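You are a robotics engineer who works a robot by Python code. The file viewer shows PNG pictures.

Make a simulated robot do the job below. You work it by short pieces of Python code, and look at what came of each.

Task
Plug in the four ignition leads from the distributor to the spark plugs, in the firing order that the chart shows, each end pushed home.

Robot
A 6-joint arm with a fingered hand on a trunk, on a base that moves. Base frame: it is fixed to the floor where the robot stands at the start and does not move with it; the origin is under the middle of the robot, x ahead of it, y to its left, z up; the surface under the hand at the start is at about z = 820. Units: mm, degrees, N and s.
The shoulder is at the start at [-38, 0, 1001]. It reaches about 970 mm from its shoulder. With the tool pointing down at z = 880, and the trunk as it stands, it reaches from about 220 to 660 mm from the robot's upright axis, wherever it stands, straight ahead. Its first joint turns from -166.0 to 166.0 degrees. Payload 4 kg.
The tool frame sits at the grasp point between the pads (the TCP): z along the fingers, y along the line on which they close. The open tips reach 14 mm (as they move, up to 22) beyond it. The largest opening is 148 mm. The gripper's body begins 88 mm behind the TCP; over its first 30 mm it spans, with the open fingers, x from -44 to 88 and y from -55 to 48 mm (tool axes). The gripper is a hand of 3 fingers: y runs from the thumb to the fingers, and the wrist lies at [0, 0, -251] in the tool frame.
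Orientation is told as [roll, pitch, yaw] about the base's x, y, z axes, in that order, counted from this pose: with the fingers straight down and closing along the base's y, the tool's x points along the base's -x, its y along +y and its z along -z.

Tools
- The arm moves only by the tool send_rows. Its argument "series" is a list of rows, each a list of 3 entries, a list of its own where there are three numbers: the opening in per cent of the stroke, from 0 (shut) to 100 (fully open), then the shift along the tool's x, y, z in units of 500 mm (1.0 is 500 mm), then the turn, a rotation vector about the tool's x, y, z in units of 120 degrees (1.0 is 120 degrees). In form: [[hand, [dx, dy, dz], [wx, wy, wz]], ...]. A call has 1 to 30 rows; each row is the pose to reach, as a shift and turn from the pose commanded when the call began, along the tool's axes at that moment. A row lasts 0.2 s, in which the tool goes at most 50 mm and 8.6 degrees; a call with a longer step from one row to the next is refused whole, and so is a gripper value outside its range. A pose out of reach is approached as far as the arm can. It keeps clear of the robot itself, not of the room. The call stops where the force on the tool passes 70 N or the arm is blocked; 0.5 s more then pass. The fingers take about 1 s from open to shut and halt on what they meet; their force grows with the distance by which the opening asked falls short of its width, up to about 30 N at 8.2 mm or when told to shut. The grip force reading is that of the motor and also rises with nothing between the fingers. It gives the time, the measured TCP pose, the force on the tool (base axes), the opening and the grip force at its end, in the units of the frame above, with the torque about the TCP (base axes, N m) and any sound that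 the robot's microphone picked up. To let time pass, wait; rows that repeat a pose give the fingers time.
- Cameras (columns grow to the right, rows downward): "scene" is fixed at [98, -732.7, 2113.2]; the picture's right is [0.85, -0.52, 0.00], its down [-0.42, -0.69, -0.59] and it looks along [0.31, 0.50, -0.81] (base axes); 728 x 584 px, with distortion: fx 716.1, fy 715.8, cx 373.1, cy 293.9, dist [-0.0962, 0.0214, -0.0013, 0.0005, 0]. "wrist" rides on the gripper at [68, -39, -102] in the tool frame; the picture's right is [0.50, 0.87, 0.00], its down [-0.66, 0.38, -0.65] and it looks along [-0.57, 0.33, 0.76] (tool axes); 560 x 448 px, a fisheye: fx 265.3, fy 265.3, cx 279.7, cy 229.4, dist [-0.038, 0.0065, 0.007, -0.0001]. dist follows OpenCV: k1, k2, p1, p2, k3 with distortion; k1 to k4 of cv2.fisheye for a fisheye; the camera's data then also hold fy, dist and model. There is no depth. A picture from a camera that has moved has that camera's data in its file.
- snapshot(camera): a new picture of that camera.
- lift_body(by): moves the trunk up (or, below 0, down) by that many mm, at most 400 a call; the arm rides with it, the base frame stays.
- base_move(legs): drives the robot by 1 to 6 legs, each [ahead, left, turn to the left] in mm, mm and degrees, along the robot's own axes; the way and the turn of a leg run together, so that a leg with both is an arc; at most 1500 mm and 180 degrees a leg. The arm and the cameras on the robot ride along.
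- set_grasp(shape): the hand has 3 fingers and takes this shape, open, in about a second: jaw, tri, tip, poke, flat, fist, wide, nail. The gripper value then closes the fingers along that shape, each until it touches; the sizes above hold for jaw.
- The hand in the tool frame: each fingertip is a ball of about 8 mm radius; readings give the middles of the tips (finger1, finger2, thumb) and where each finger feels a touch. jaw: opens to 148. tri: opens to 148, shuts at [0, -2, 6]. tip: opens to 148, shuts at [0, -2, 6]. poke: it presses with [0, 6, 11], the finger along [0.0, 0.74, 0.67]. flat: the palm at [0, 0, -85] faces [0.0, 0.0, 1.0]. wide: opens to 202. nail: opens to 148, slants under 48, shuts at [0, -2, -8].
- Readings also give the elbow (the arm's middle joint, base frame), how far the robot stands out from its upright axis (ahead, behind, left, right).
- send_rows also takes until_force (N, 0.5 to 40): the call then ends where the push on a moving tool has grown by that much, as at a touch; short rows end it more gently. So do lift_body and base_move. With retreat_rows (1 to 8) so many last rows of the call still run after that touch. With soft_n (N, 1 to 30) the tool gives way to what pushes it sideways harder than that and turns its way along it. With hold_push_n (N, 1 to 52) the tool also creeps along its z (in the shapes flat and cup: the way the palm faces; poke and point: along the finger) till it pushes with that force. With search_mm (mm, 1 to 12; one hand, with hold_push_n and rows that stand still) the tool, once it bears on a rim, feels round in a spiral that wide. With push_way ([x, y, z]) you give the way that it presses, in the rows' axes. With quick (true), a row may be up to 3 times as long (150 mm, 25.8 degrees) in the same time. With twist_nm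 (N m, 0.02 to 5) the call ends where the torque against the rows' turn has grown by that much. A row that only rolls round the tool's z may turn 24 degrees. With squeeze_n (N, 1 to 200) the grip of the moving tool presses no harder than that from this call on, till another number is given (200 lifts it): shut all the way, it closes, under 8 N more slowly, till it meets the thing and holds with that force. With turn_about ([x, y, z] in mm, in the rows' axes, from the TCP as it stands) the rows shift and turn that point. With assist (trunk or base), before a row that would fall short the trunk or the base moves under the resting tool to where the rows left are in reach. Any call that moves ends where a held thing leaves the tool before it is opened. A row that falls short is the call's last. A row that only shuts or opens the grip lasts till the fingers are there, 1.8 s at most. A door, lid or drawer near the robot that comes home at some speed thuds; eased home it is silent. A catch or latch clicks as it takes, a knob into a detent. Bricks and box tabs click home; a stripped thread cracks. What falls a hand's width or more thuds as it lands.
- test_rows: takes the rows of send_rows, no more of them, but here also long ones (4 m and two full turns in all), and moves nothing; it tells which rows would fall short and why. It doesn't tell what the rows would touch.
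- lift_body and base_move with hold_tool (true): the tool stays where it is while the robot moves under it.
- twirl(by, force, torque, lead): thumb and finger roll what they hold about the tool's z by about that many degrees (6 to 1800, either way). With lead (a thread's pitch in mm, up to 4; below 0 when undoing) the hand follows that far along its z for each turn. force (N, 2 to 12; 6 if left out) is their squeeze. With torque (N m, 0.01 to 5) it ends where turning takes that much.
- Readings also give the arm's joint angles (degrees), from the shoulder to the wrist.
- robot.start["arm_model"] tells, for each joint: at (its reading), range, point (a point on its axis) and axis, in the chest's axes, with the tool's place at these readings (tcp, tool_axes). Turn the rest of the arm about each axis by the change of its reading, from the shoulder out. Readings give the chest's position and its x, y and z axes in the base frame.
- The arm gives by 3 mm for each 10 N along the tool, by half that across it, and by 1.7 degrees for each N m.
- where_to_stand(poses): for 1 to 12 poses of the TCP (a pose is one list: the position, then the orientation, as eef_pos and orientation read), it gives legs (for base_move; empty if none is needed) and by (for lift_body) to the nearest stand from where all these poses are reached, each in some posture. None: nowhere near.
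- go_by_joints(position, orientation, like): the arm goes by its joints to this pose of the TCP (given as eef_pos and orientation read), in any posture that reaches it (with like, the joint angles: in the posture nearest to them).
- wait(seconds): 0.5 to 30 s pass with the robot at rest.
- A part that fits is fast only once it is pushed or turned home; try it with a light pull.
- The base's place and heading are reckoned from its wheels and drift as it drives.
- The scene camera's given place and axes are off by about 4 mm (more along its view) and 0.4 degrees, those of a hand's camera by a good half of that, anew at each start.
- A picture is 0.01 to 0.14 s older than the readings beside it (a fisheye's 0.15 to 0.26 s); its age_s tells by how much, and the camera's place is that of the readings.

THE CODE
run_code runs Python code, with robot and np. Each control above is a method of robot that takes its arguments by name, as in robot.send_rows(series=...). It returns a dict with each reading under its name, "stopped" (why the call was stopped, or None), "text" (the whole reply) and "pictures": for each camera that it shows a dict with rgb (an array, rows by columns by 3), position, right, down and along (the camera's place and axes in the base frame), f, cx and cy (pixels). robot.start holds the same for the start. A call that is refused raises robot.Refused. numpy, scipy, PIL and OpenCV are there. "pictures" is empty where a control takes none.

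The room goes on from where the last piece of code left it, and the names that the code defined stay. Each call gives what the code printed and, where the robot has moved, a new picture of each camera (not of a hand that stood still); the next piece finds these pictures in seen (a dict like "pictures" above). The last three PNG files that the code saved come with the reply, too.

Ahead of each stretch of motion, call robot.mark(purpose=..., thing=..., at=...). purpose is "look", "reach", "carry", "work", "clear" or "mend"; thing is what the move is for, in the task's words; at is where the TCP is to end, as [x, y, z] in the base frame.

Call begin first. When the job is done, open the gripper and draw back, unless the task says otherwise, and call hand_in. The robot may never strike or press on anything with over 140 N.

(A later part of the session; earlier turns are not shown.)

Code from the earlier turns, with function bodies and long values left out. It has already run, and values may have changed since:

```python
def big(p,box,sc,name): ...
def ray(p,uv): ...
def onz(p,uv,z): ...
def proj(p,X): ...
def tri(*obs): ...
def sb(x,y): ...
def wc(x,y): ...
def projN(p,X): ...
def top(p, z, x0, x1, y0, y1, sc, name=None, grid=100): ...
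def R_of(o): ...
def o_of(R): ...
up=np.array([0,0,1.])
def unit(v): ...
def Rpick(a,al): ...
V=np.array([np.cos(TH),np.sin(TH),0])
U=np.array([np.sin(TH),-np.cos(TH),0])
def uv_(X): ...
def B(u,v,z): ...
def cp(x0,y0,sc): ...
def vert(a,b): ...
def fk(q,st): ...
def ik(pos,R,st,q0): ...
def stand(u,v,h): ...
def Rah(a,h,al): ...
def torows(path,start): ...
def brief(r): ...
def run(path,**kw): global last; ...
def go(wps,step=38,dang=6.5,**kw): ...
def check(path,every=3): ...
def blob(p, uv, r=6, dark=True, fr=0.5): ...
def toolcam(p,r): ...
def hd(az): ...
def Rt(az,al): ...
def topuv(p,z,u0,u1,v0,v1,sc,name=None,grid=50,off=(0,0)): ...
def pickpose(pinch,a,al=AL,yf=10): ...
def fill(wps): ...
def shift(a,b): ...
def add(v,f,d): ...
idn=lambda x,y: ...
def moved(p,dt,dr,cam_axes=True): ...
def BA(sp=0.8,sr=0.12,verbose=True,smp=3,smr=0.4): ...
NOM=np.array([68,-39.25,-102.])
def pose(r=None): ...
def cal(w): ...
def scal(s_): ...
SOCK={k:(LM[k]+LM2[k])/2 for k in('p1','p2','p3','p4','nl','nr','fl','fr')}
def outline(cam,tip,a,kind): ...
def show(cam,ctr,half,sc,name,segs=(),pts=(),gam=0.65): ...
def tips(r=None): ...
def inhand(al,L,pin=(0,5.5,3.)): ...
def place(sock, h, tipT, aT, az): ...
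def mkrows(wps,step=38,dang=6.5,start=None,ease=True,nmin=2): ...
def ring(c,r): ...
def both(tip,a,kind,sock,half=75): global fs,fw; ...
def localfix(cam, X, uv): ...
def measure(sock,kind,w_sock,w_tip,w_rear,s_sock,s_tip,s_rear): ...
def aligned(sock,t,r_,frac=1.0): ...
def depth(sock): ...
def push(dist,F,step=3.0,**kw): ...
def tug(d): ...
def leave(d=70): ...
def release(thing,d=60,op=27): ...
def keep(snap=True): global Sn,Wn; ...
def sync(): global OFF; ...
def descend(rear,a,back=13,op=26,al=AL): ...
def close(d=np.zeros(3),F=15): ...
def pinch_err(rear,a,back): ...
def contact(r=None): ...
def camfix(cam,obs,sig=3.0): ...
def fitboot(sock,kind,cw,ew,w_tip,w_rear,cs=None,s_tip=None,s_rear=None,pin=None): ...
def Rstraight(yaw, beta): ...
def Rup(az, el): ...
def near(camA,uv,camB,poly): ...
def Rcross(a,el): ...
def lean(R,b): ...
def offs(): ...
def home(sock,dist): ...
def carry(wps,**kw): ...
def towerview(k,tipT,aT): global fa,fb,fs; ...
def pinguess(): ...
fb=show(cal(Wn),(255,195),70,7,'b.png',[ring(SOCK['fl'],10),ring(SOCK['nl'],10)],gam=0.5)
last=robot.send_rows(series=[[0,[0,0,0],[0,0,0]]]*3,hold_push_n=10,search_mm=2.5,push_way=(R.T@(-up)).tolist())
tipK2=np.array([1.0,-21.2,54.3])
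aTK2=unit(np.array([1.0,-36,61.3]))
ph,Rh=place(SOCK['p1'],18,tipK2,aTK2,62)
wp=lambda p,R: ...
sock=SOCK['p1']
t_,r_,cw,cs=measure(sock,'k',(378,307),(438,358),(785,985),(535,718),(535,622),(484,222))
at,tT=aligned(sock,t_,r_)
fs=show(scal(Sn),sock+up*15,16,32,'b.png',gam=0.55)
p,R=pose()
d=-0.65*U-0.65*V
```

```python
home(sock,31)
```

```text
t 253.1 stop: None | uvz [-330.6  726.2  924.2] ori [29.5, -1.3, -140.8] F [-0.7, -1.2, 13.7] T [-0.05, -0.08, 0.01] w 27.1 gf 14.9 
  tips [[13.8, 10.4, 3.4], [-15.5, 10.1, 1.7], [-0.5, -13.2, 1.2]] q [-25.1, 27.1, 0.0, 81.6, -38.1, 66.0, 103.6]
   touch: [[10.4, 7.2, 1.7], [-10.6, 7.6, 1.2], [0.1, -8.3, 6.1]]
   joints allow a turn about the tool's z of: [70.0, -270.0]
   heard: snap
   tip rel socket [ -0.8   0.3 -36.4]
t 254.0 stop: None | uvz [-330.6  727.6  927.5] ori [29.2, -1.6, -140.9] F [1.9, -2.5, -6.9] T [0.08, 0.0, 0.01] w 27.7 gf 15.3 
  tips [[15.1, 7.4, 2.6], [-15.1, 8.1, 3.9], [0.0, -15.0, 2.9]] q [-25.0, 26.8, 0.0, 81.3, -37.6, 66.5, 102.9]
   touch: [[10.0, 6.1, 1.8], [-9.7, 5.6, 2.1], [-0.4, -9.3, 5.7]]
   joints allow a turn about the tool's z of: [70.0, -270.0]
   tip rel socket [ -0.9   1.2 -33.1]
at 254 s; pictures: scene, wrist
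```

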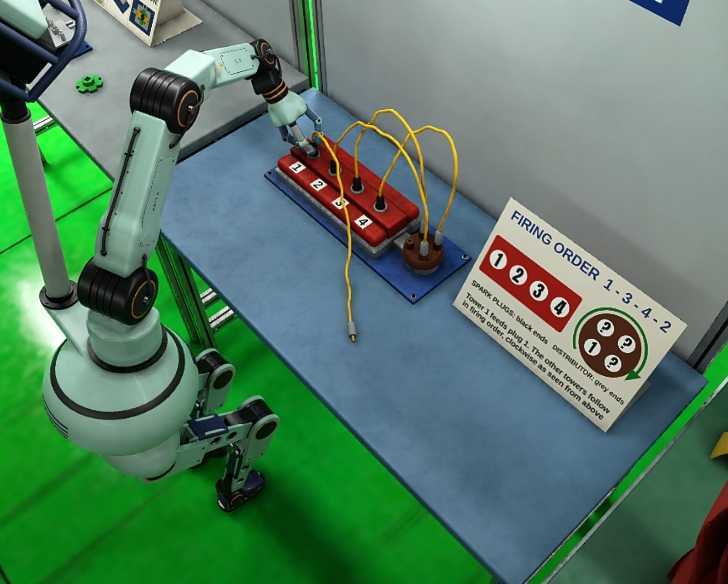

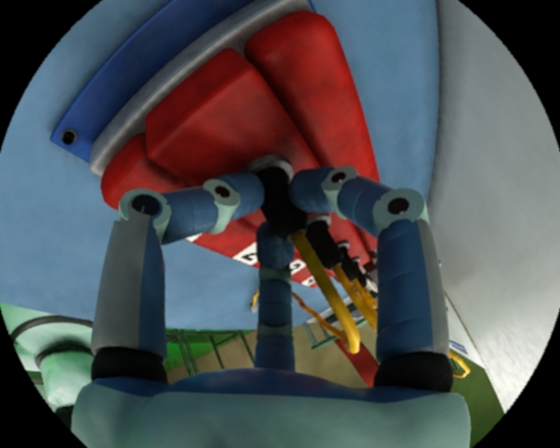

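```python
release("black end on spark plug 1")
keep();sync()
topuv(scal(Sn),830,10,170,410,550,6,'a.png',grid=20)
big(Sn,(280,90,480,380),3.5,'b.png')
```

```text
t 255.9 stop: None | uvz [-356.8  714.1  992. ] ori [29.3, -1.6, -140.8] F [0.2, 0.3, 0.8] T [0.01, 0.01, 0.0] w 39.2 gf 0.1 
  tips [[23.9, 14.0, 6.7], [-23.8, 12.9, 6.0], [0.2, -26.3, 5.6]] q [-28.8, 23.8, 0.0, 76.0, -36.0, 75.3, 100.8]
   joints allow a turn about the tool's z of: [70.0, -270.0]
cam in tool [  67.   -40.1 -100.6] # 53
at 256 s; pictures: scene, wrist, a.png, b.png
```

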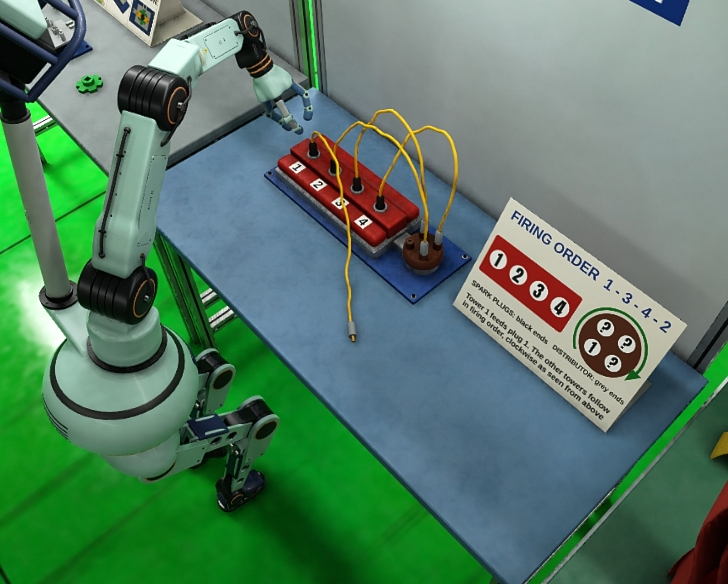

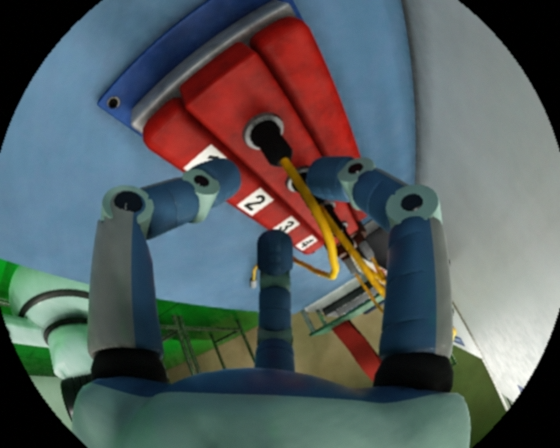

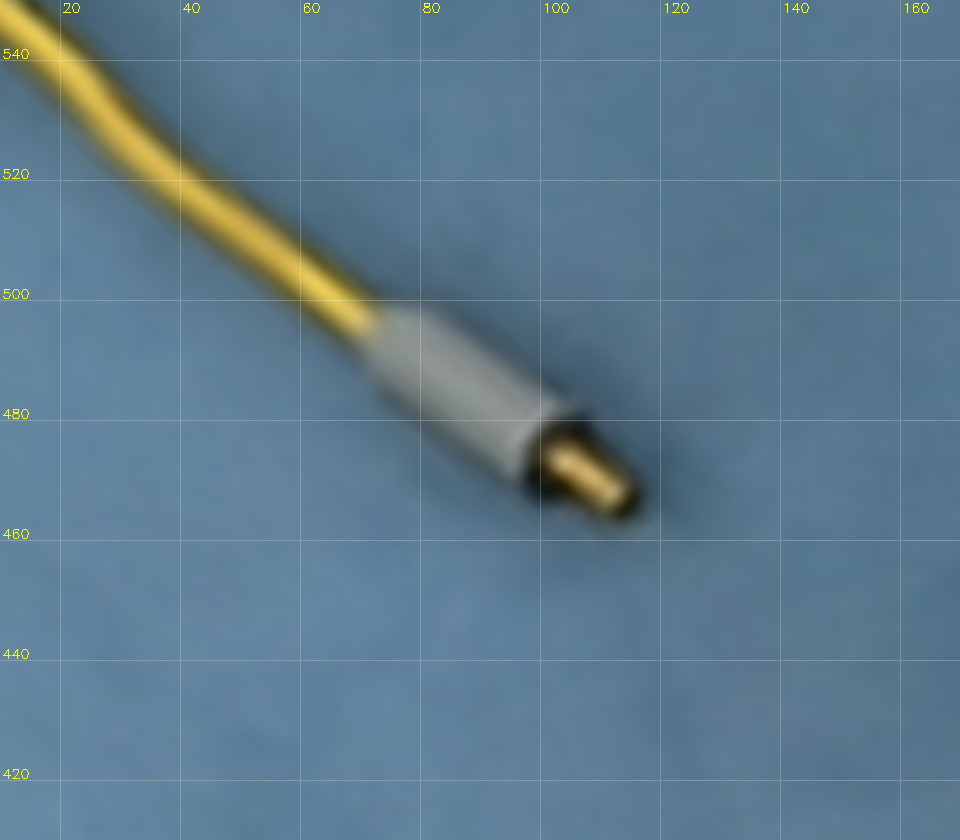

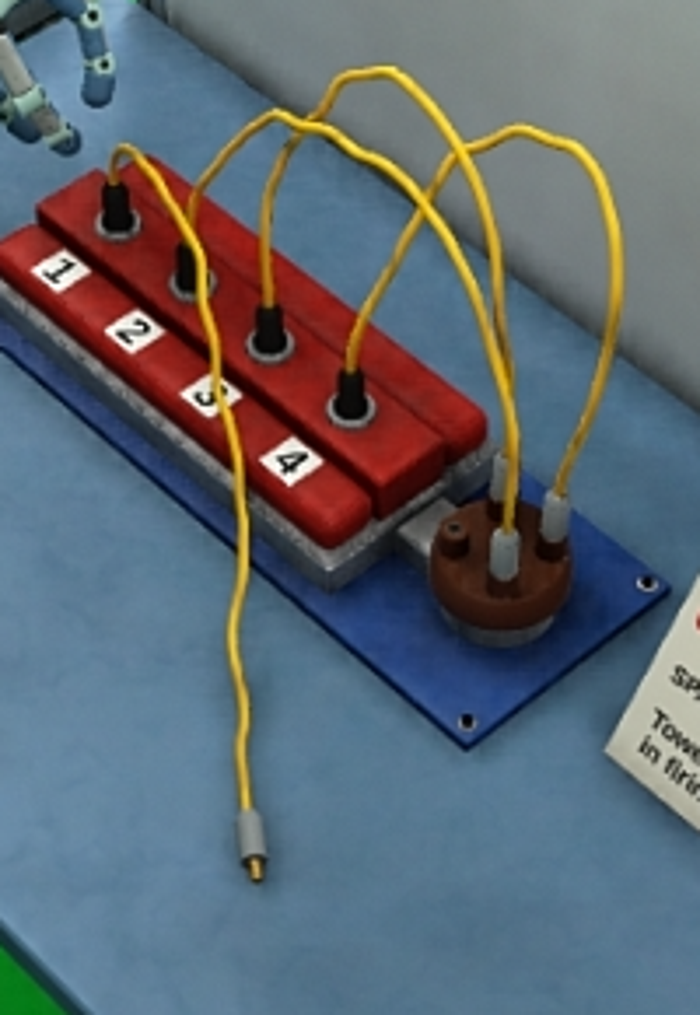

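```python
rear=B(68,497.5,830);a=unit(0.828*U-0.562*V)
pK,RK=pickpose(rear+a*13,a,yf=13)
path=mkrows(fill([(B(-345,645,1015),None,27),(B(-210,560,1020),None,27),(B(-40,520,965),None,27),(pK+up*45-a*8,RK,26)]),step=42,dang=7.5)
print(len(path));check(path,2)
tipG2=np.array([1.4,-14.7,39.8]);aTG2=unit(np.array([1.6,-29.1,41.7]))
for az in (30,40,50):
    ph,Rh=place(SOCK['nl'],18,tipG2,aTG2,az)
    q,_=ik(ph,Rh,last,np.array([25,15,0,100,0,30,0.]));ql,_=ik(ph-up*34,Rh,last,q)
    print(az,q,ql,'tcp',uv_(ph),'cam',uv_(ph+Rh@NOM),'wrist',uv_(ph-251*Rh[:,2]))
```

```text
20
0 [-356.6  697.   997.1] [-29.1  21.8   0.   77.8 -34.5  76.3  97.2] 0.0 wrist [-464.8  650.3 1218.7]
2 [-343.8  643.  1015.2] [-28.8  15.3   0.   83.9 -28.7  79.8  82.1] 0.0 wrist [-443.3  622.2 1244.7]
4 [-302.9  604.3 1018.3] [-24.4  10.4   0.   89.9 -24.4  81.6  64.6] 0.0 wrist [-398.2  611.5 1250.3]
6 [-242.8  571.5 1019.8] [-17.4   6.6   0.   95.1 -22.3  83.6  45. ] 0.0 wrist [-338.8  607.1 1248.9]
8 [-184.6  553.4 1018. ] [-10.2   6.3   0.   96.8 -22.8  86.   25.5] 0.0 wrist [-286.2  615.7 1238.9]
10 [-126.7  539.6 1002.5] [ -3.6   8.3   0.   98.7 -25.7  86.2   8. ] 0.0 wrist [-238.3  625.1 1210.4]
12 [-69.4 526.7 978.5] [  2.1  11.6   0.  101.  -30.8  84.4  -7.2] 0.0 wrist [-194.9  630.6 1169.4]
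14 [-15.9 514.4 952.9] [  6.7  15.5   0.  103.4 -37.4  81.5 -20. ] 0.0 wrist [-158.1  630.3 1124.1]
16 [ 34.6 502.7 920.2] [ 10.5  20.3   0.  106.1 -45.4  77.4 -29.8] 0.0 wrist [-126.1  623.6 1070.3]
18 [ 70.8 494.3 891.6] [ 13.2  24.7   0.  108.1 -52.4  73.9 -35.2] 0.0 wrist [-104.2  614.1 1025.9]
19 [ 73.6 493.7 889.2] [ 13.4  25.    0.  108.3 -53.   73.7 -35.5] 0.0 wrist [-102.5  613.2 1022.2]
30 [ 22.9   9.5   0.  106.3  -6.4  19.6  13.7] [ 22.5  12.2   0.  108.5  -9.5  14.6  17. ] tcp [ 32.3 697.  959.9] cam [ -73.5  653.5 1018.9] wrist [ -45.1  575.8 1165.6]
40 [ 19.5  10.3   0.  104.6 -25.1  24.2  41.6] [ 19.2  13.1   0.  106.8 -31.3  20.   48.4] tcp [ 30.8 698.  959.9] cam [ -81.   673.6 1018.9] wrist [ -66.5  592.2 1165.6]
50 [ 16.4  12.    0.  101.7 -34.5  31.3  60.1] [ 16.2  14.7   0.  103.9 -39.9  27.6  66.4] tcp [ 29.4 699.3 959.9] cam [ -84.9  694.7 1018.9] wrist [ -84.8  612.  1165.6]
at 256 s; pictures: none, as the robot has not moved
```

```python
robot.mark(purpose="reach",thing="grey end of the fourth lead",at=(pK-up*5).tolist())
run(path);keep();sync()
topuv(cal(Wn),829.5,30,140,450,530,8,'a.png',grid=10)
```

```text
t 260.3 stop: None | uvz [ 73.2 491.  890.5] ori [-58.3, 0.5, -23.2] F [0.1, 0.3, 0.7] T [0.01, 0.01, 0.01] w 39.8 gf 0.1 
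  tips [[23.9, 14.0, 6.7], [-24.3, 13.9, 5.7], [0.2, -26.3, 5.6]] q [13.4, 24.9, 0.0, 108.6, -53.0, 73.9, -35.9]
   joints allow a turn about the tool's z of: [200.0, -130.0]
cam in tool [  66.9  -39.2 -102.5] # 54
at 260 s; pictures: scene, wrist, a.png
```

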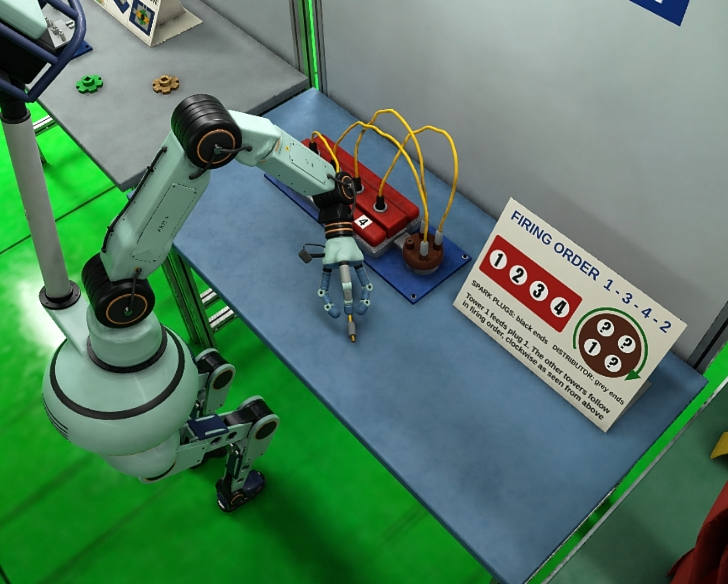

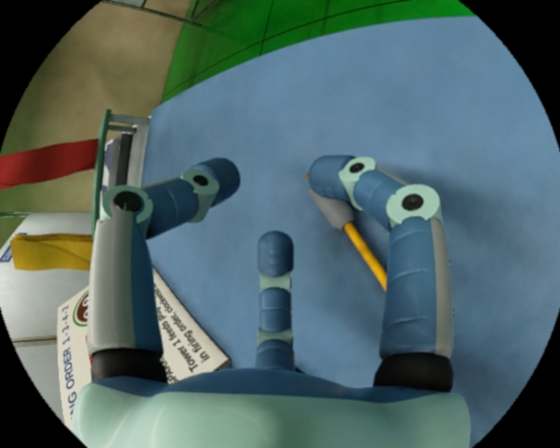

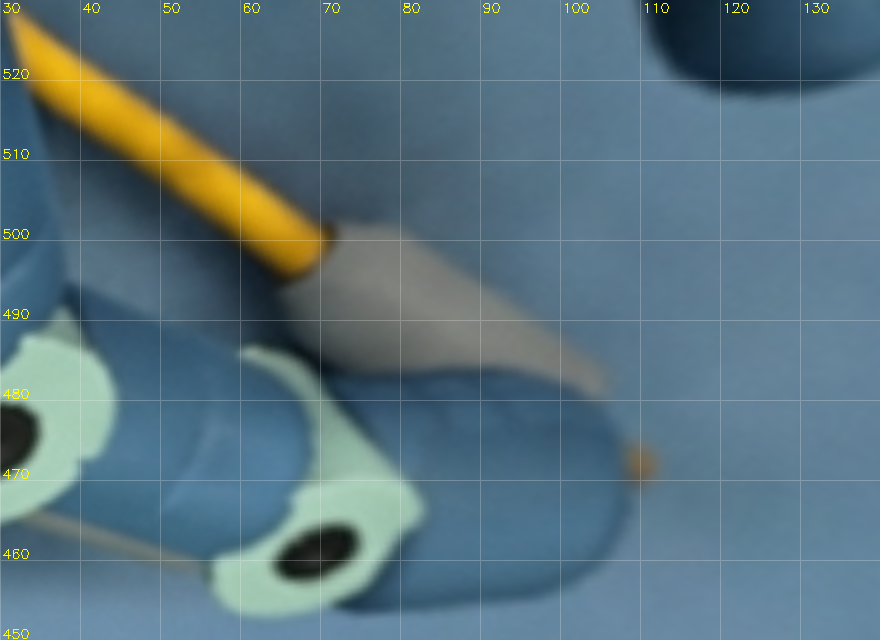

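```python
rear=B(67.3,498.7,829.5);a=unit(0.83*U-0.558*V)
descend(rear,a,back=13);keep();sync()
e=pinch_err(rear,a,12.5)
show(cal(Wn),rear+a*20,80,6,'c.png',outline(cal(Wn),rear+50.5*a,a,'g'),tips())
ph,Rh=place(SOCK['nl'],16,tipG2,aTG2,42)
p,R=pose()
wp=lambda p,R:[(p+up*40,R,0),(B(70,520,985),None,0),(B(35,590,1035),None,0),(B(20,670,1005),None,0),(ph,Rh,0)]
path=mkrows(fill(wp(p,R)),step=38,dang=7.6);print(len(path));check(path,2)
for p_,R_,h in path[::2]: print('tip',uv_(p_+R_@tipG2),'axis',uv_(R_@aTG2*100),'cam',uv_(p_+R_@NOM))
```

```text
t 263.1 stop: stopped in row 7: the force on the tool changed by as much as was asked; the commanded pose now lies on the row's line, as far along as the tool got | uvz [ 78.  490.3 842.3] ori [-57.8, -0.1, -23.2] F [0.3, -0.4, 0.6] T [0.01, -0.01, 0.0] w 39.8 gf 0.0 
  tips [[23.8, 13.0, 5.9], [-24.2, 12.5, 6.4], [0.2, -26.3, 5.6]] q [13.9, 30.2, 0.0, 109.0, -54.8, 69.7, -30.6]
   touch: [[26.3, 19.7, 11.3], [-27.3, 21.3, 11.0], -]
   joints allow a turn about the tool's z of: [200.0, -140.0]
   stopped in row 7: the force on the tool changed by as much as was asked; the commanded pose now lies on the row's line, as far along as the tool got
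cam in tool [  68.3  -40.9 -102. ] # 55
pinch error [0.4 1.2 0. ]
20
0 [ 78.5 489.5 863.7] [ 13.9  27.7   0.  109.  -54.2  71.1 -32.8] 0.0 wrist [-97.3 608.7 997.5]
2 [ 77.8 492.5 918.2] [ 16.   19.9   0.  107.3 -48.1  72.3 -34.5] 0.0 wrist [ -83.5  608.2 1071.8]
4 [ 74.6 504.6 956.6] [ 18.5  14.6   0.  103.4 -40.4  72.2 -32.6] 0.0 wrist [ -66.7  608.  1136.5]
6 [ 69.6 521.1 986.7] [ 20.7  10.9   0.   99.6 -33.1  71.5 -28.6] 0.0 wrist [ -53.5  604.2 1189. ]
8 [  55.7  547.2 1015.4] [ 21.3   8.3   0.   95.5 -26.3  71.2 -22.2] 0.0 wrist [ -52.4  603.4 1234.9]
10 [  38.1  581.4 1034. ] [ 20.6   7.1   0.   92.2 -20.9  68.9 -12.9] 0.0 wrist [ -58.9  606.  1264.2]
12 [  26.7  618.2 1030.2] [ 19.9   7.2   0.   92.  -17.5  61.8  -1.4] 0.0 wrist [ -64.1  608.3 1263.9]
14 [  19.4  657.4 1013.4] [ 18.8   8.3   0.   93.9 -16.7  51.5  12.1] 0.0 wrist [ -70.3  612.5 1243.5]
16 [ 23.1 683.8 989. ] [ 18.7   9.1   0.   98.8 -19.1  38.   27.5] 0.0 wrist [ -70.8  605.6 1208.3]
18 [ 29.7 697.4 960.4] [ 18.7  10.7   0.  103.9 -27.   26.1  44.7] 0.0 wrist [ -70.6  596.7 1167.3]
19 [ 30.5 698.3 957.9] [ 18.8  10.8   0.  104.3 -28.1  25.1  46.5] 0.0 wrist [ -70.5  595.9 1163.6]
tip [112.1 465.  855. ] axis [ 80.8 -58.7   4.7] cam [-13.9 469.9 951.2]
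tip [108.5 466.3 905.2] axis [ 74.2 -66.8  -5.7] cam [ -15.5  469.9 1004. ]
tip [101.  477.5 937.4] axis [ 63.5 -74.1 -21.9] cam [ -20.4  478.4 1039.4]
tip [ 91.6 495.  961.4] axis [ 51.6 -76.3 -38.9] cam [ -27.7  492.2 1065.9]
tip [ 73.4 524.  984.5] axis [ 39.4 -73.2 -55.6] cam [ -44.2  516.8 1090.6]
tip [ 52.  562.9 998.4] axis [ 27.8 -65.  -70.7] cam [ -64.7  550.9 1105.1]
tip [ 37.4 605.7 991.1] axis [ 17.3 -52.2 -83.5] cam [ -79.1  588.8 1097.3]
tip [ 27.9 651.8 972.2] axis [  8.8 -35.7 -93. ] cam [ -89.1  630.3 1077. ]
tip [ 30.3 685.7 947.3] axis [  2.8 -16.6 -98.6] cam [ -87.9  660.  1049.8]
tip [ 36.8 705.  919.2] axis [   0.1   -1.2 -100. ] cam [ -82.7  676.6 1019.5]
at 263 s; pictures: scene, wrist, c.png
```

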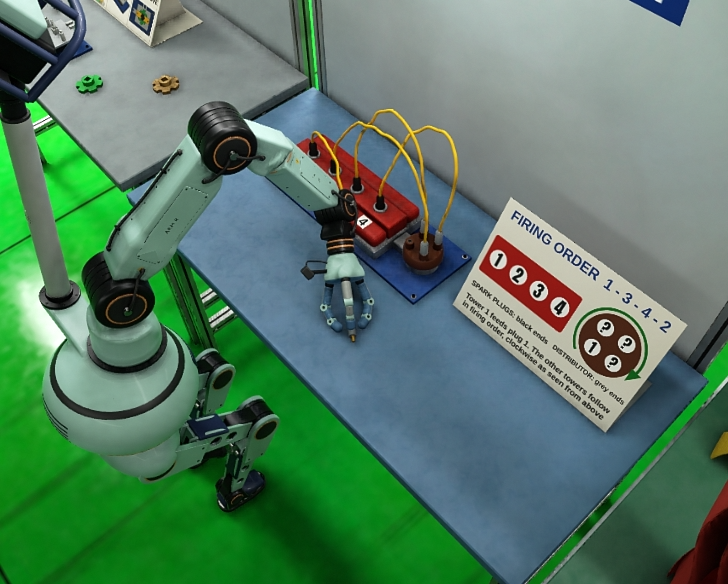

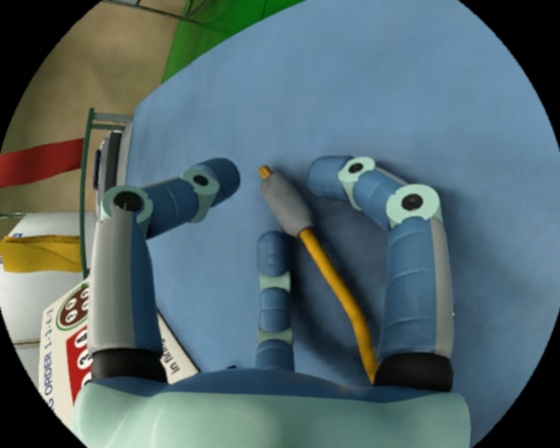

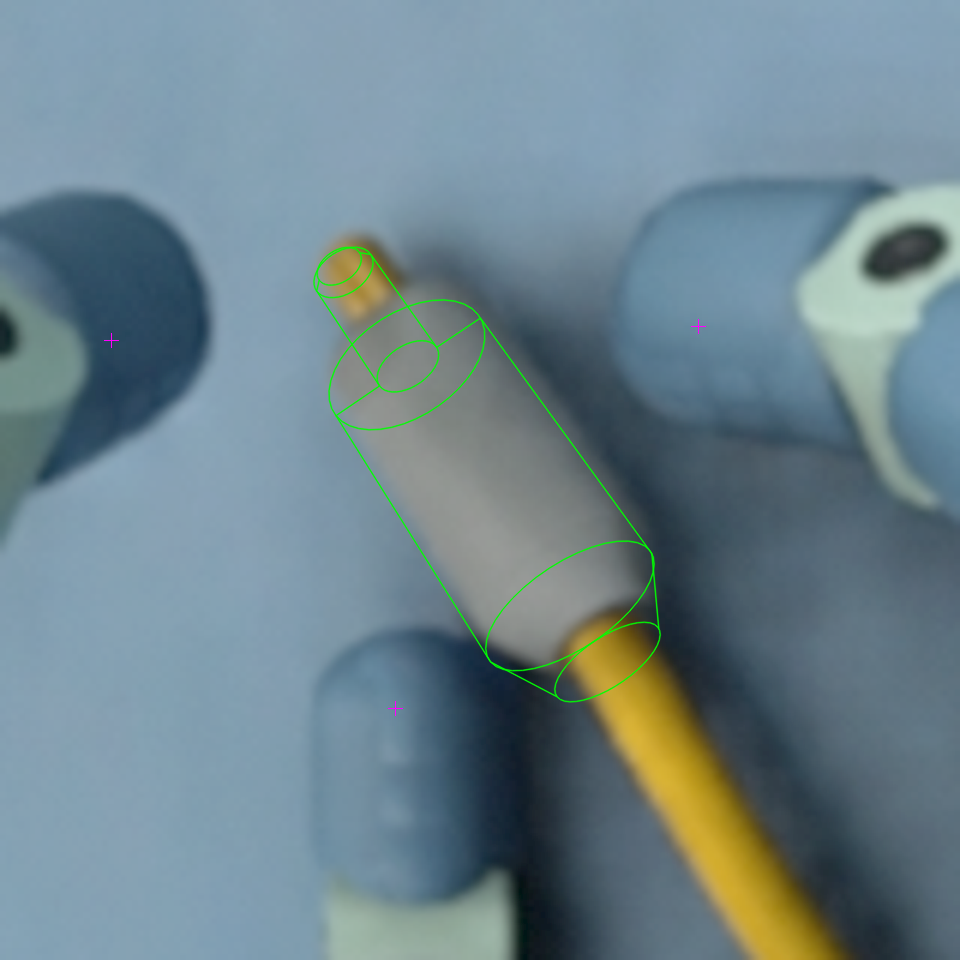

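```python
close(U*0.6-up*1.2,F=13);offs()
```

```text
t 265.5 stop: None | uvz [ 80.  491.4 839.7] ori [-57.8, -0.1, -23.2] F [-0.9, 0.3, 1.2] T [0.01, 0.01, 0.0] w 7.7 gf 13.0 
  tips [[11.9, 4.6, 6.6], [-14.1, 5.5, 4.8], [0.1, -5.7, 4.3]] q [13.9, 30.8, 0.0, 108.7, -55.0, 69.5, -30.3]
   touch: [[7.1, 4.8, 6.5], [-9.4, 6.7, 5.3], [0.3, -2.3, 6.6]]
   joints allow a turn about the tool's z of: [200.0, -140.0]
pad offsets [[-4.8, 0.2, -0.1], [4.7, 1.2, 0.5], [0.2, 3.4, 2.3]]
at 265 s; pictures: scene, wrist
```

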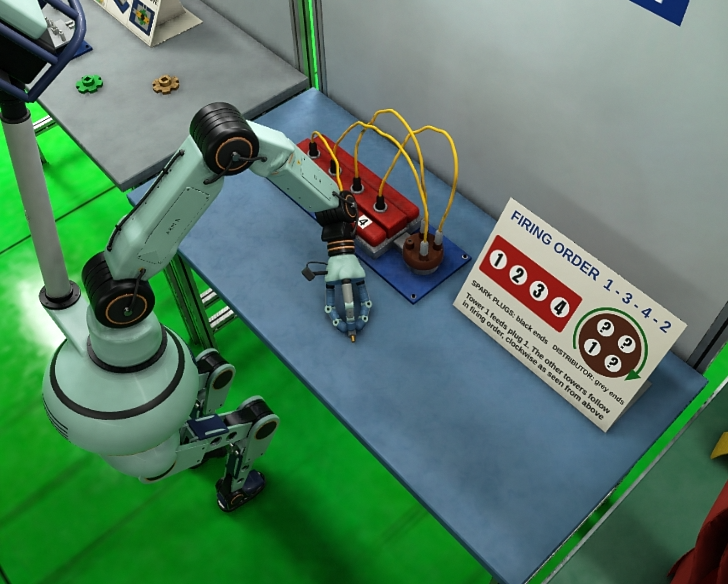

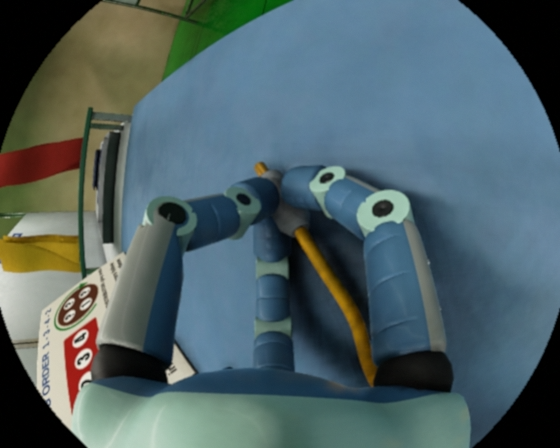

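```python
ph,Rh=place(SOCK['nl'],18,tipG2,aTG2,42)
p,R=pose()
robot.mark(purpose="carry",thing="grey end of the fourth lead to tower 1",at=ph.tolist())
run(mkrows(fill(wp(p,R)),step=38,dang=7.6));offs()
keep();sync();towerview('nl',tipG2,aTG2)
```

```text
t 270.0 stop: None | uvz [ 28.  697.  961.1] ori [34.9, -1.9, -121.0] F [-0.6, 0.1, -0.6] T [0.0, -0.03, 0.0] w 6.8 gf 13.0 
  tips [[12.5, 6.2, 6.0], [-14.2, 6.8, 6.3], [0.2, -4.6, 4.6]] q [18.5, 10.4, 0.0, 104.7, -28.5, 25.4, 46.9]
   touch: [[6.4, 5.7, 5.7], [-8.6, 7.4, 6.4], [0.8, -0.3, 7.1]]
   joints allow a turn about the tool's z of: [120.0, -220.0]
pad offsets [[-6.1, -0.5, -0.3], [5.6, 0.6, 0.1], [0.6, 4.3, 2.5]]
cam in tool [  69.   -40.5 -100.5] # 56
at 270 s; pictures: scene, wrist, a.png, b.png, c.png
```

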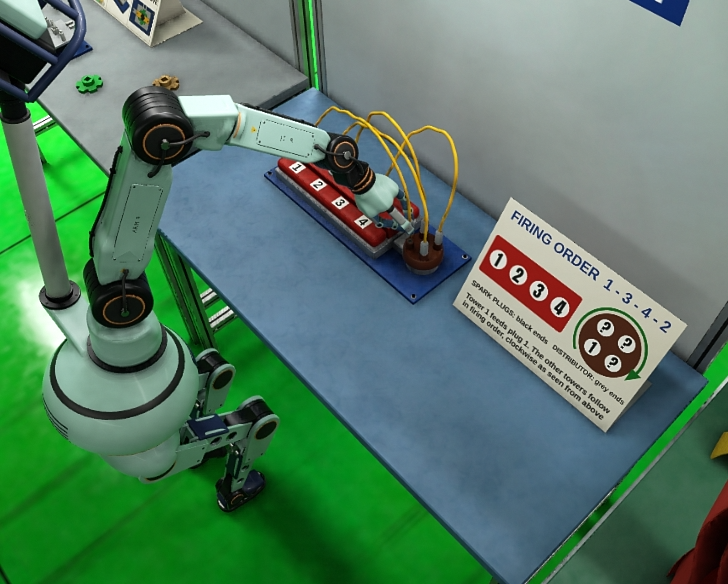

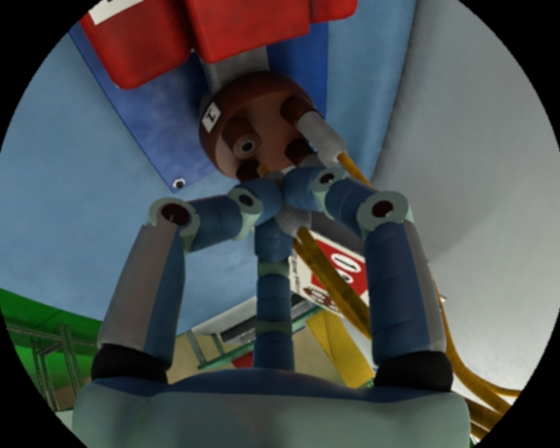

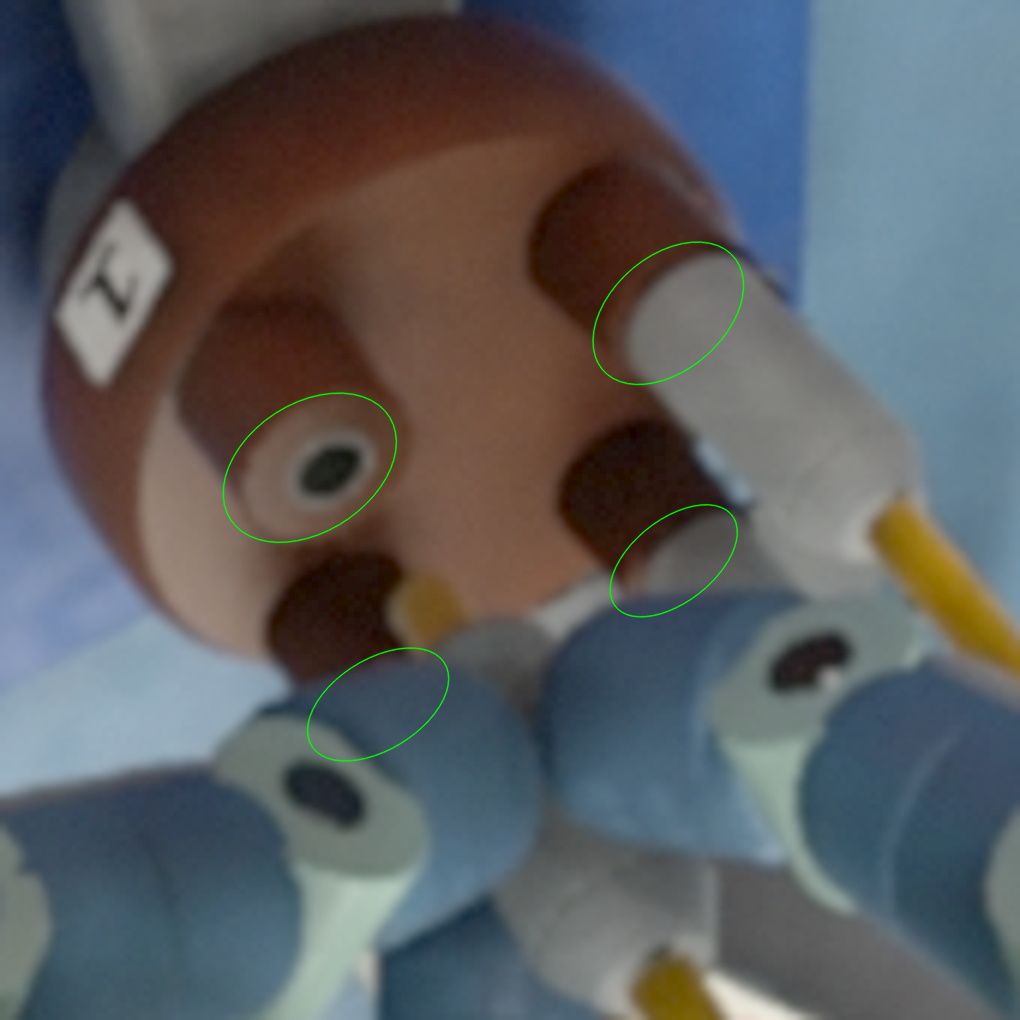

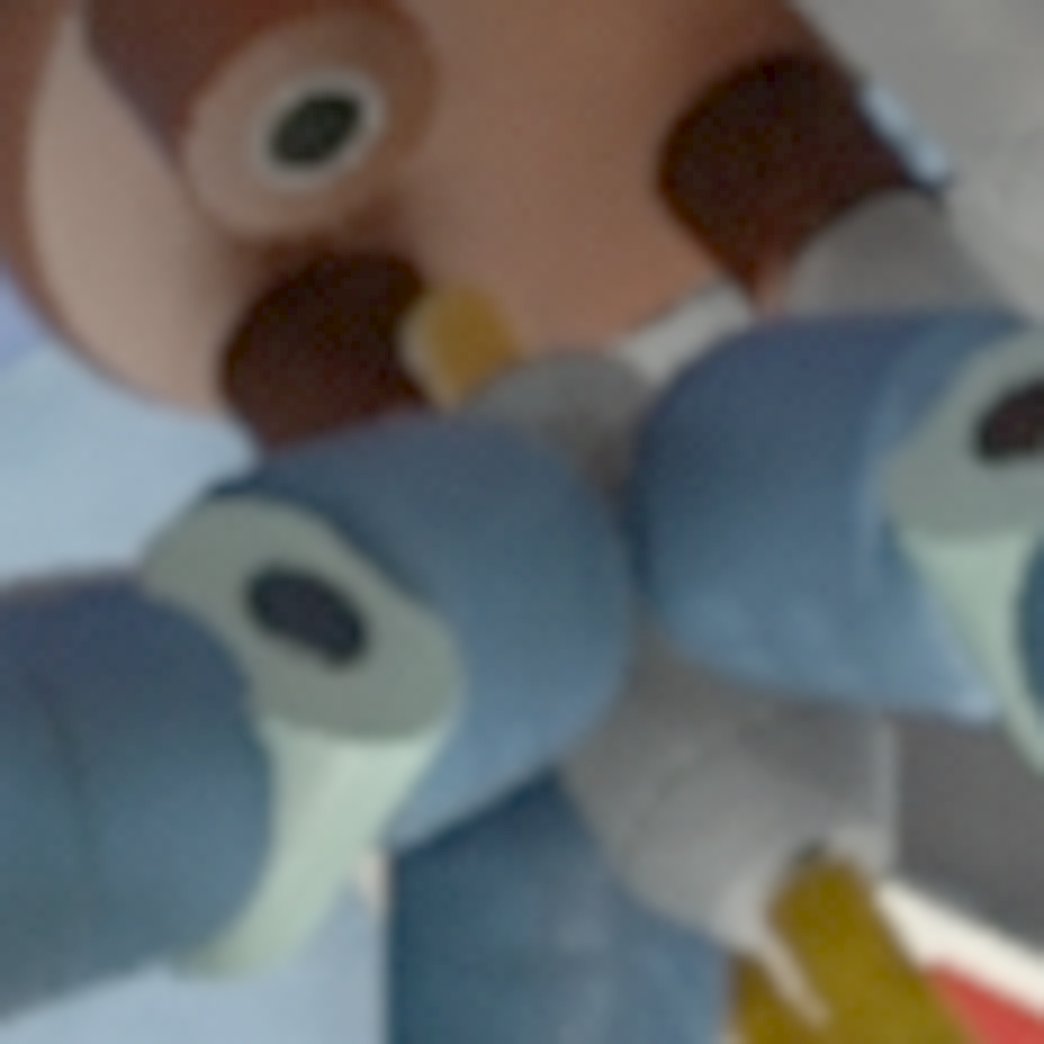

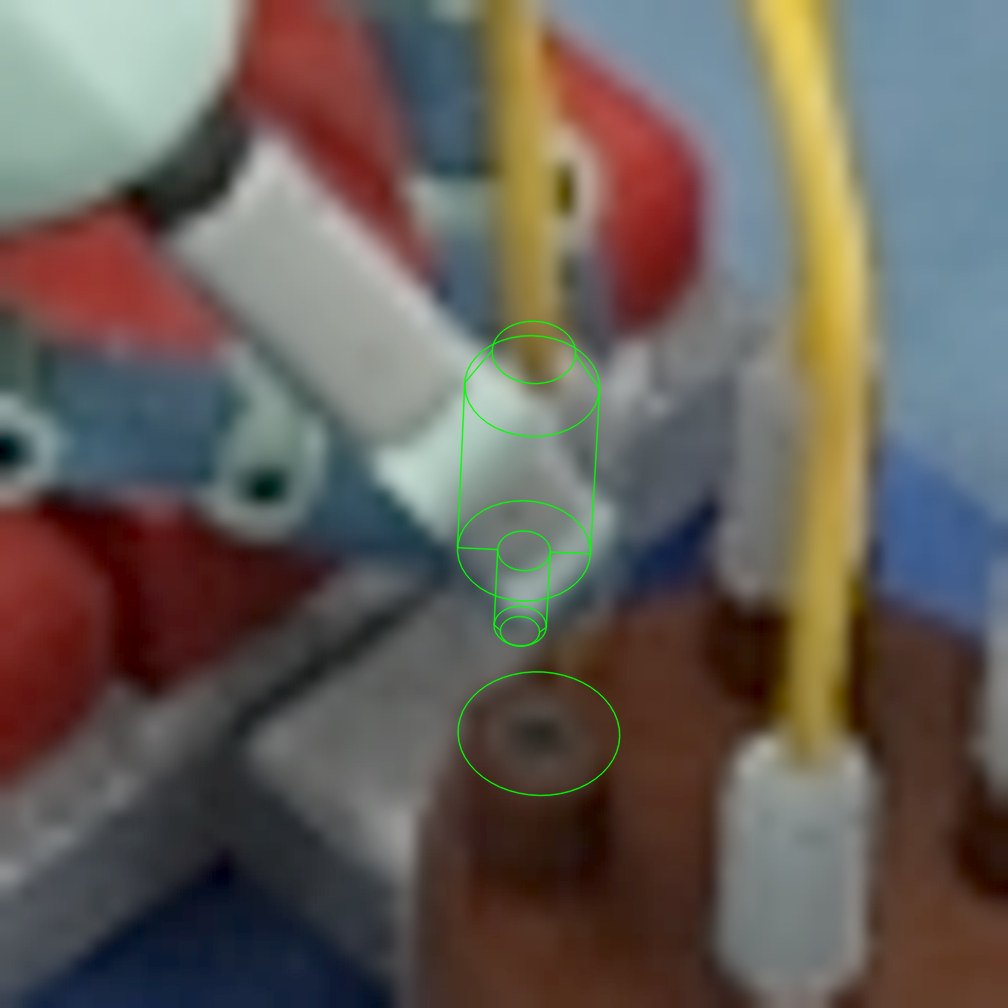

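```python
sock=SOCK['nl']
cw,ew=camfix(cal(Wn),[(sock,fb(317,131))])
cs,es=localfix(scal(Sn),sock,fs(536,735))
t2,r2=fitboot(sock,'g',cw,ew,fb(447,318),fb(820,893),pin=pinguess())
t3,r3=fitboot(sock,'g',cw,ew,fb(447,318),fb(820,893),cs,None,fs(540,375),pin=pinguess())
t_,r_=fitboot(sock,'g',cw,ew,fb(447,318),fb(820,893),cs,fs(572,655),fs(540,375),pin=pinguess())
print(pinguess())
show(cw,(270,190),58,9,'b.png',outline(cw,t_,unit(t_-r_),'g')+[ring(sock,3.7),ring(sock,10)],gam=0.55)
show(cs,sock+up*25,16,32,'c.png',outline(cs,t_,unit(t_-r_),'g')[:2]+outline(cs,t_,unit(t_-r_),'g')[5:6]+[ring(sock,10)],gam=0.55)
show(cs,sock+up*25,16,32,'a.png',gam=0.55)
```

```text
cam shift [-0.6 -1.8 -1. ] res px [-0. -0.]
res [-0.3  0.1 -1.1  0.7 -0.  -1.7 -1.9 -1.1 -0.2]
tip-sock [ 0.4  0.  20.5] len 50.5 lean [5.6 2.9] tool tip [-0.1 -8.2 39.1] rear [ 0.2 16.3 -5. ]
res [-0.3 -0.1 -1.2  0.2 -0.4 -0.9 -1.9 -0.1 -3.1 -1.8  0.2]
tip-sock [ 1.7  0.4 19.4] len 50.2 lean [4.4 2.6] tool tip [-0.8 -8.  40.6] rear [-1.1 17.1 -2.8]
res [ 0.1  0.2 -1.6 -0.5  0.6 -1.  -0.6 -0.7 -1.5  0.3 -3.4 -1.9 -0.3]
tip-sock [ 3.4  0.8 18.2] len 50.9 lean [6.  2.9] tool tip [-1.7 -7.5 42.5] rear [-1.2 17.  -2.2]
[-1.1  7.   6.3]
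at 270 s; pictures: b.png, c.png, a.png
```

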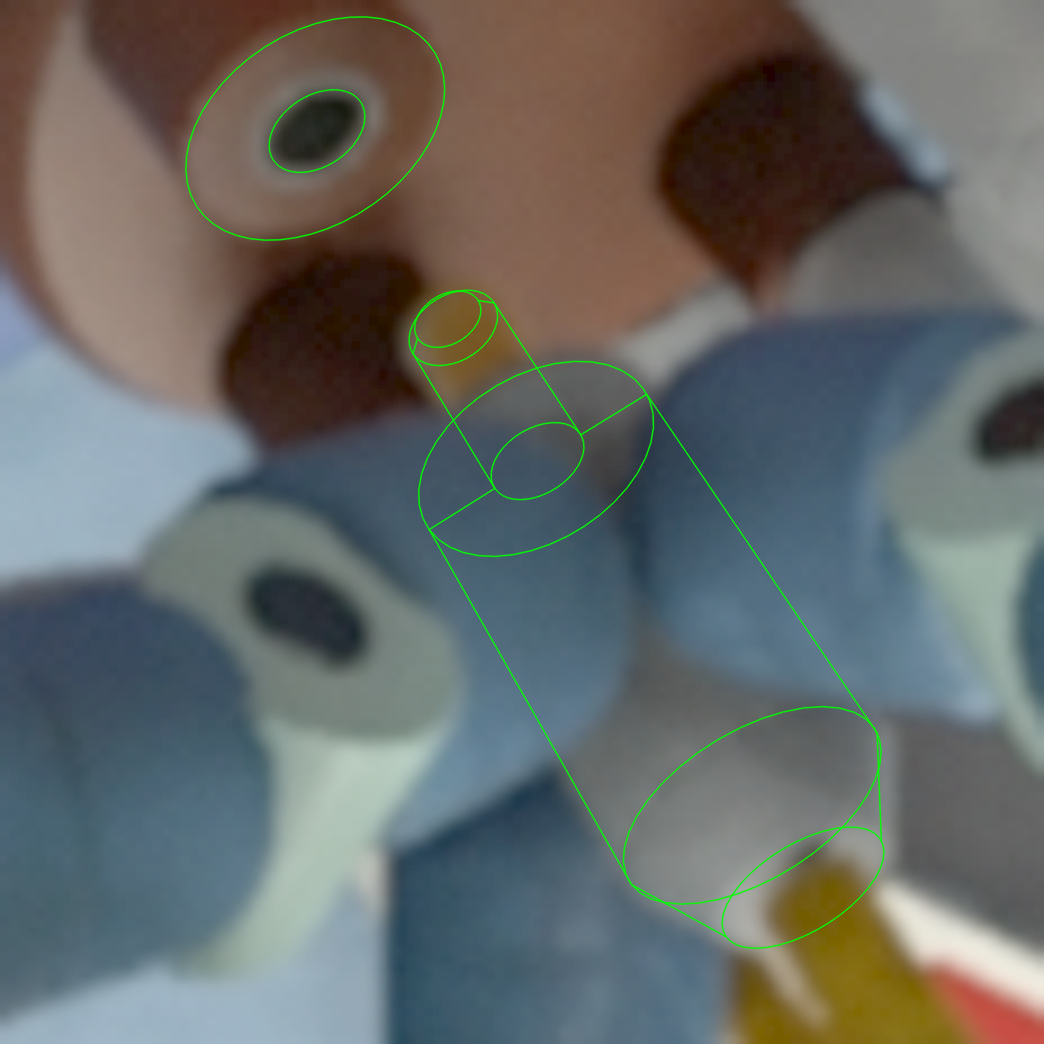

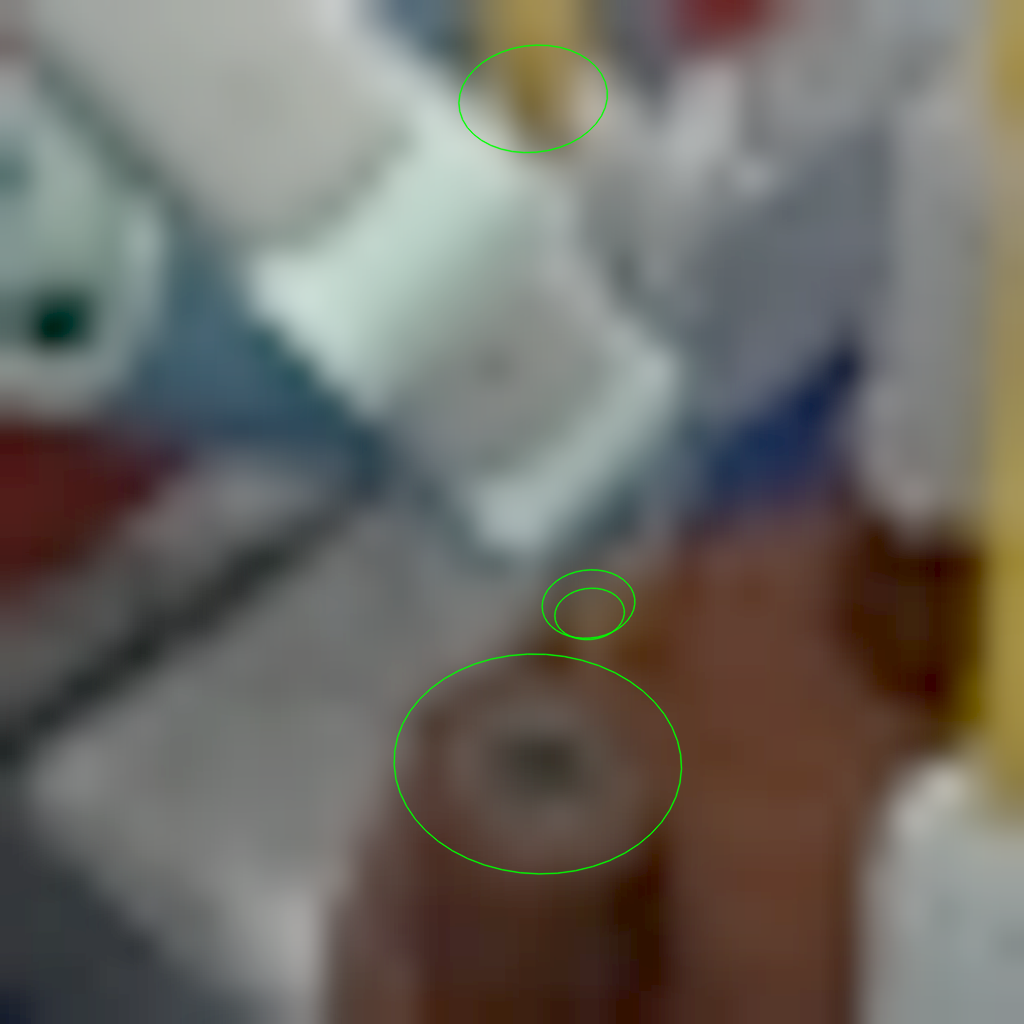

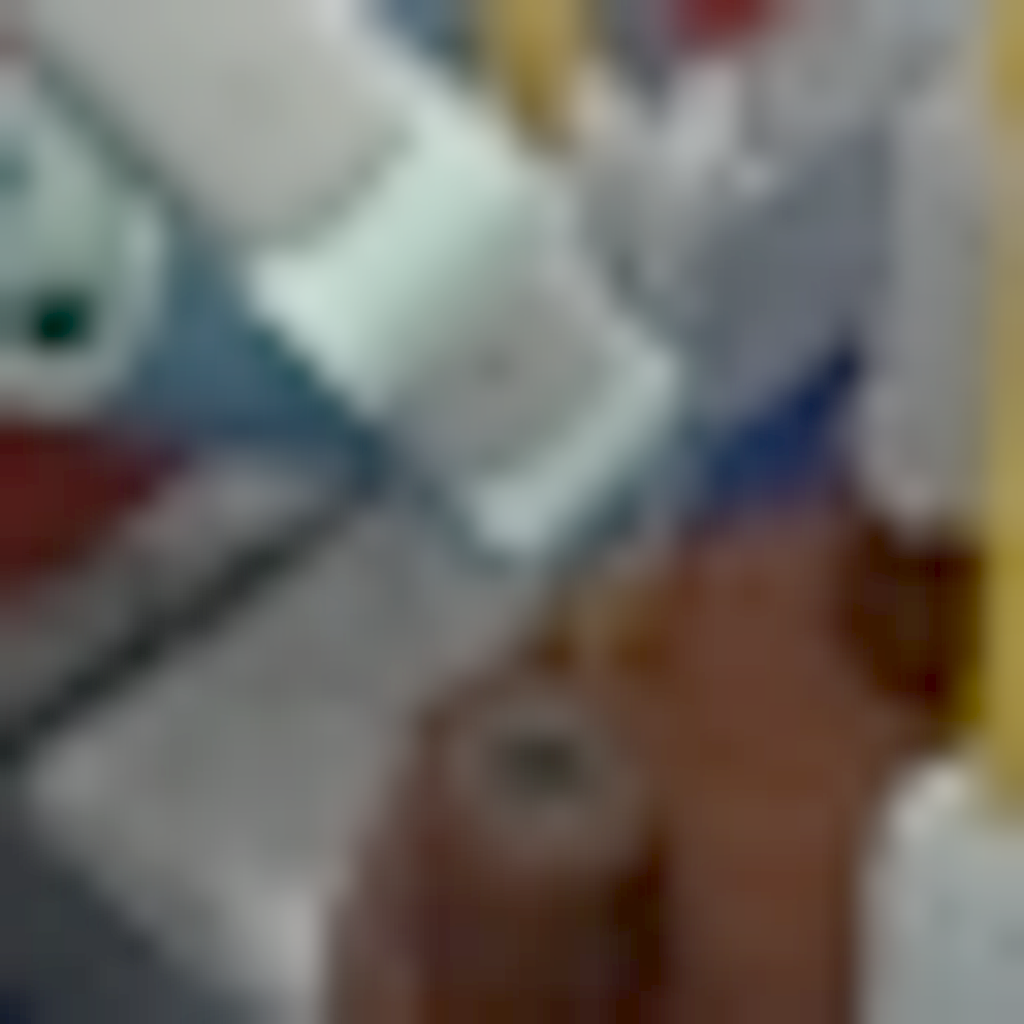

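```python
f2=show(cs,sock+up*25,16,32,'a.png',gam=0.55)
t,e1=tri((cw,fb(445,316)),(cs,f2(603,630)));r4,e2=tri((cw,fb(820,890)),(cs,f2(540,115)))
print(uv_(t-sock),e1,uv_(r4-sock),e2,np.linalg.norm(t-r4),uv_(unit(t-r4))[:2]*57.3)
t_,r_=fitboot(sock,'g',cw,ew,fb(445,316),fb(818,888),cs,f2(603,630),f2(540,115),pin=np.array([-1.0,10.3,8.3]))
at,tT=aligned(sock,t_,r_)
print(ik(*at(4)[:2],last,np.array(last['joint angles'])),ik(*at(-16)[:2],last,np.array(last['joint angles'])),uv_(at(-16)[0]),uv_(at(-16)[0]+at(-16)[1]@NOM))
```

```text
[ 4.4  1.1 17.1] [0.1, 0.1] [-0.9 -1.4 68.6] [0.7, 0.7] 51.87286992317953 [5.9 2.8]
res [ 0.2  0.2 -0.9 -0.6  0.8 -0.7 -0.7  0.3 -0.7  0.5 -1.1 -0.6 -0.4]
tip-sock [ 3.8  0.9 17.7] len 51.0 lean [5.8 2.4] tool tip [-2.  -7.5 43.1] rear [-1.2 17.4 -1.4]
(array([ 20.6,  12.7,   0. , 101.1, -12.9,  28.8,  32.7]), 0.0) (array([ 20.5,  14.2,   0. , 102.5, -14.4,  26. ,  34.5]), 0.0) [ 27.5 698.3 927. ] [-78.4 680.5 997.9]
at 270 s; pictures: a.png
```

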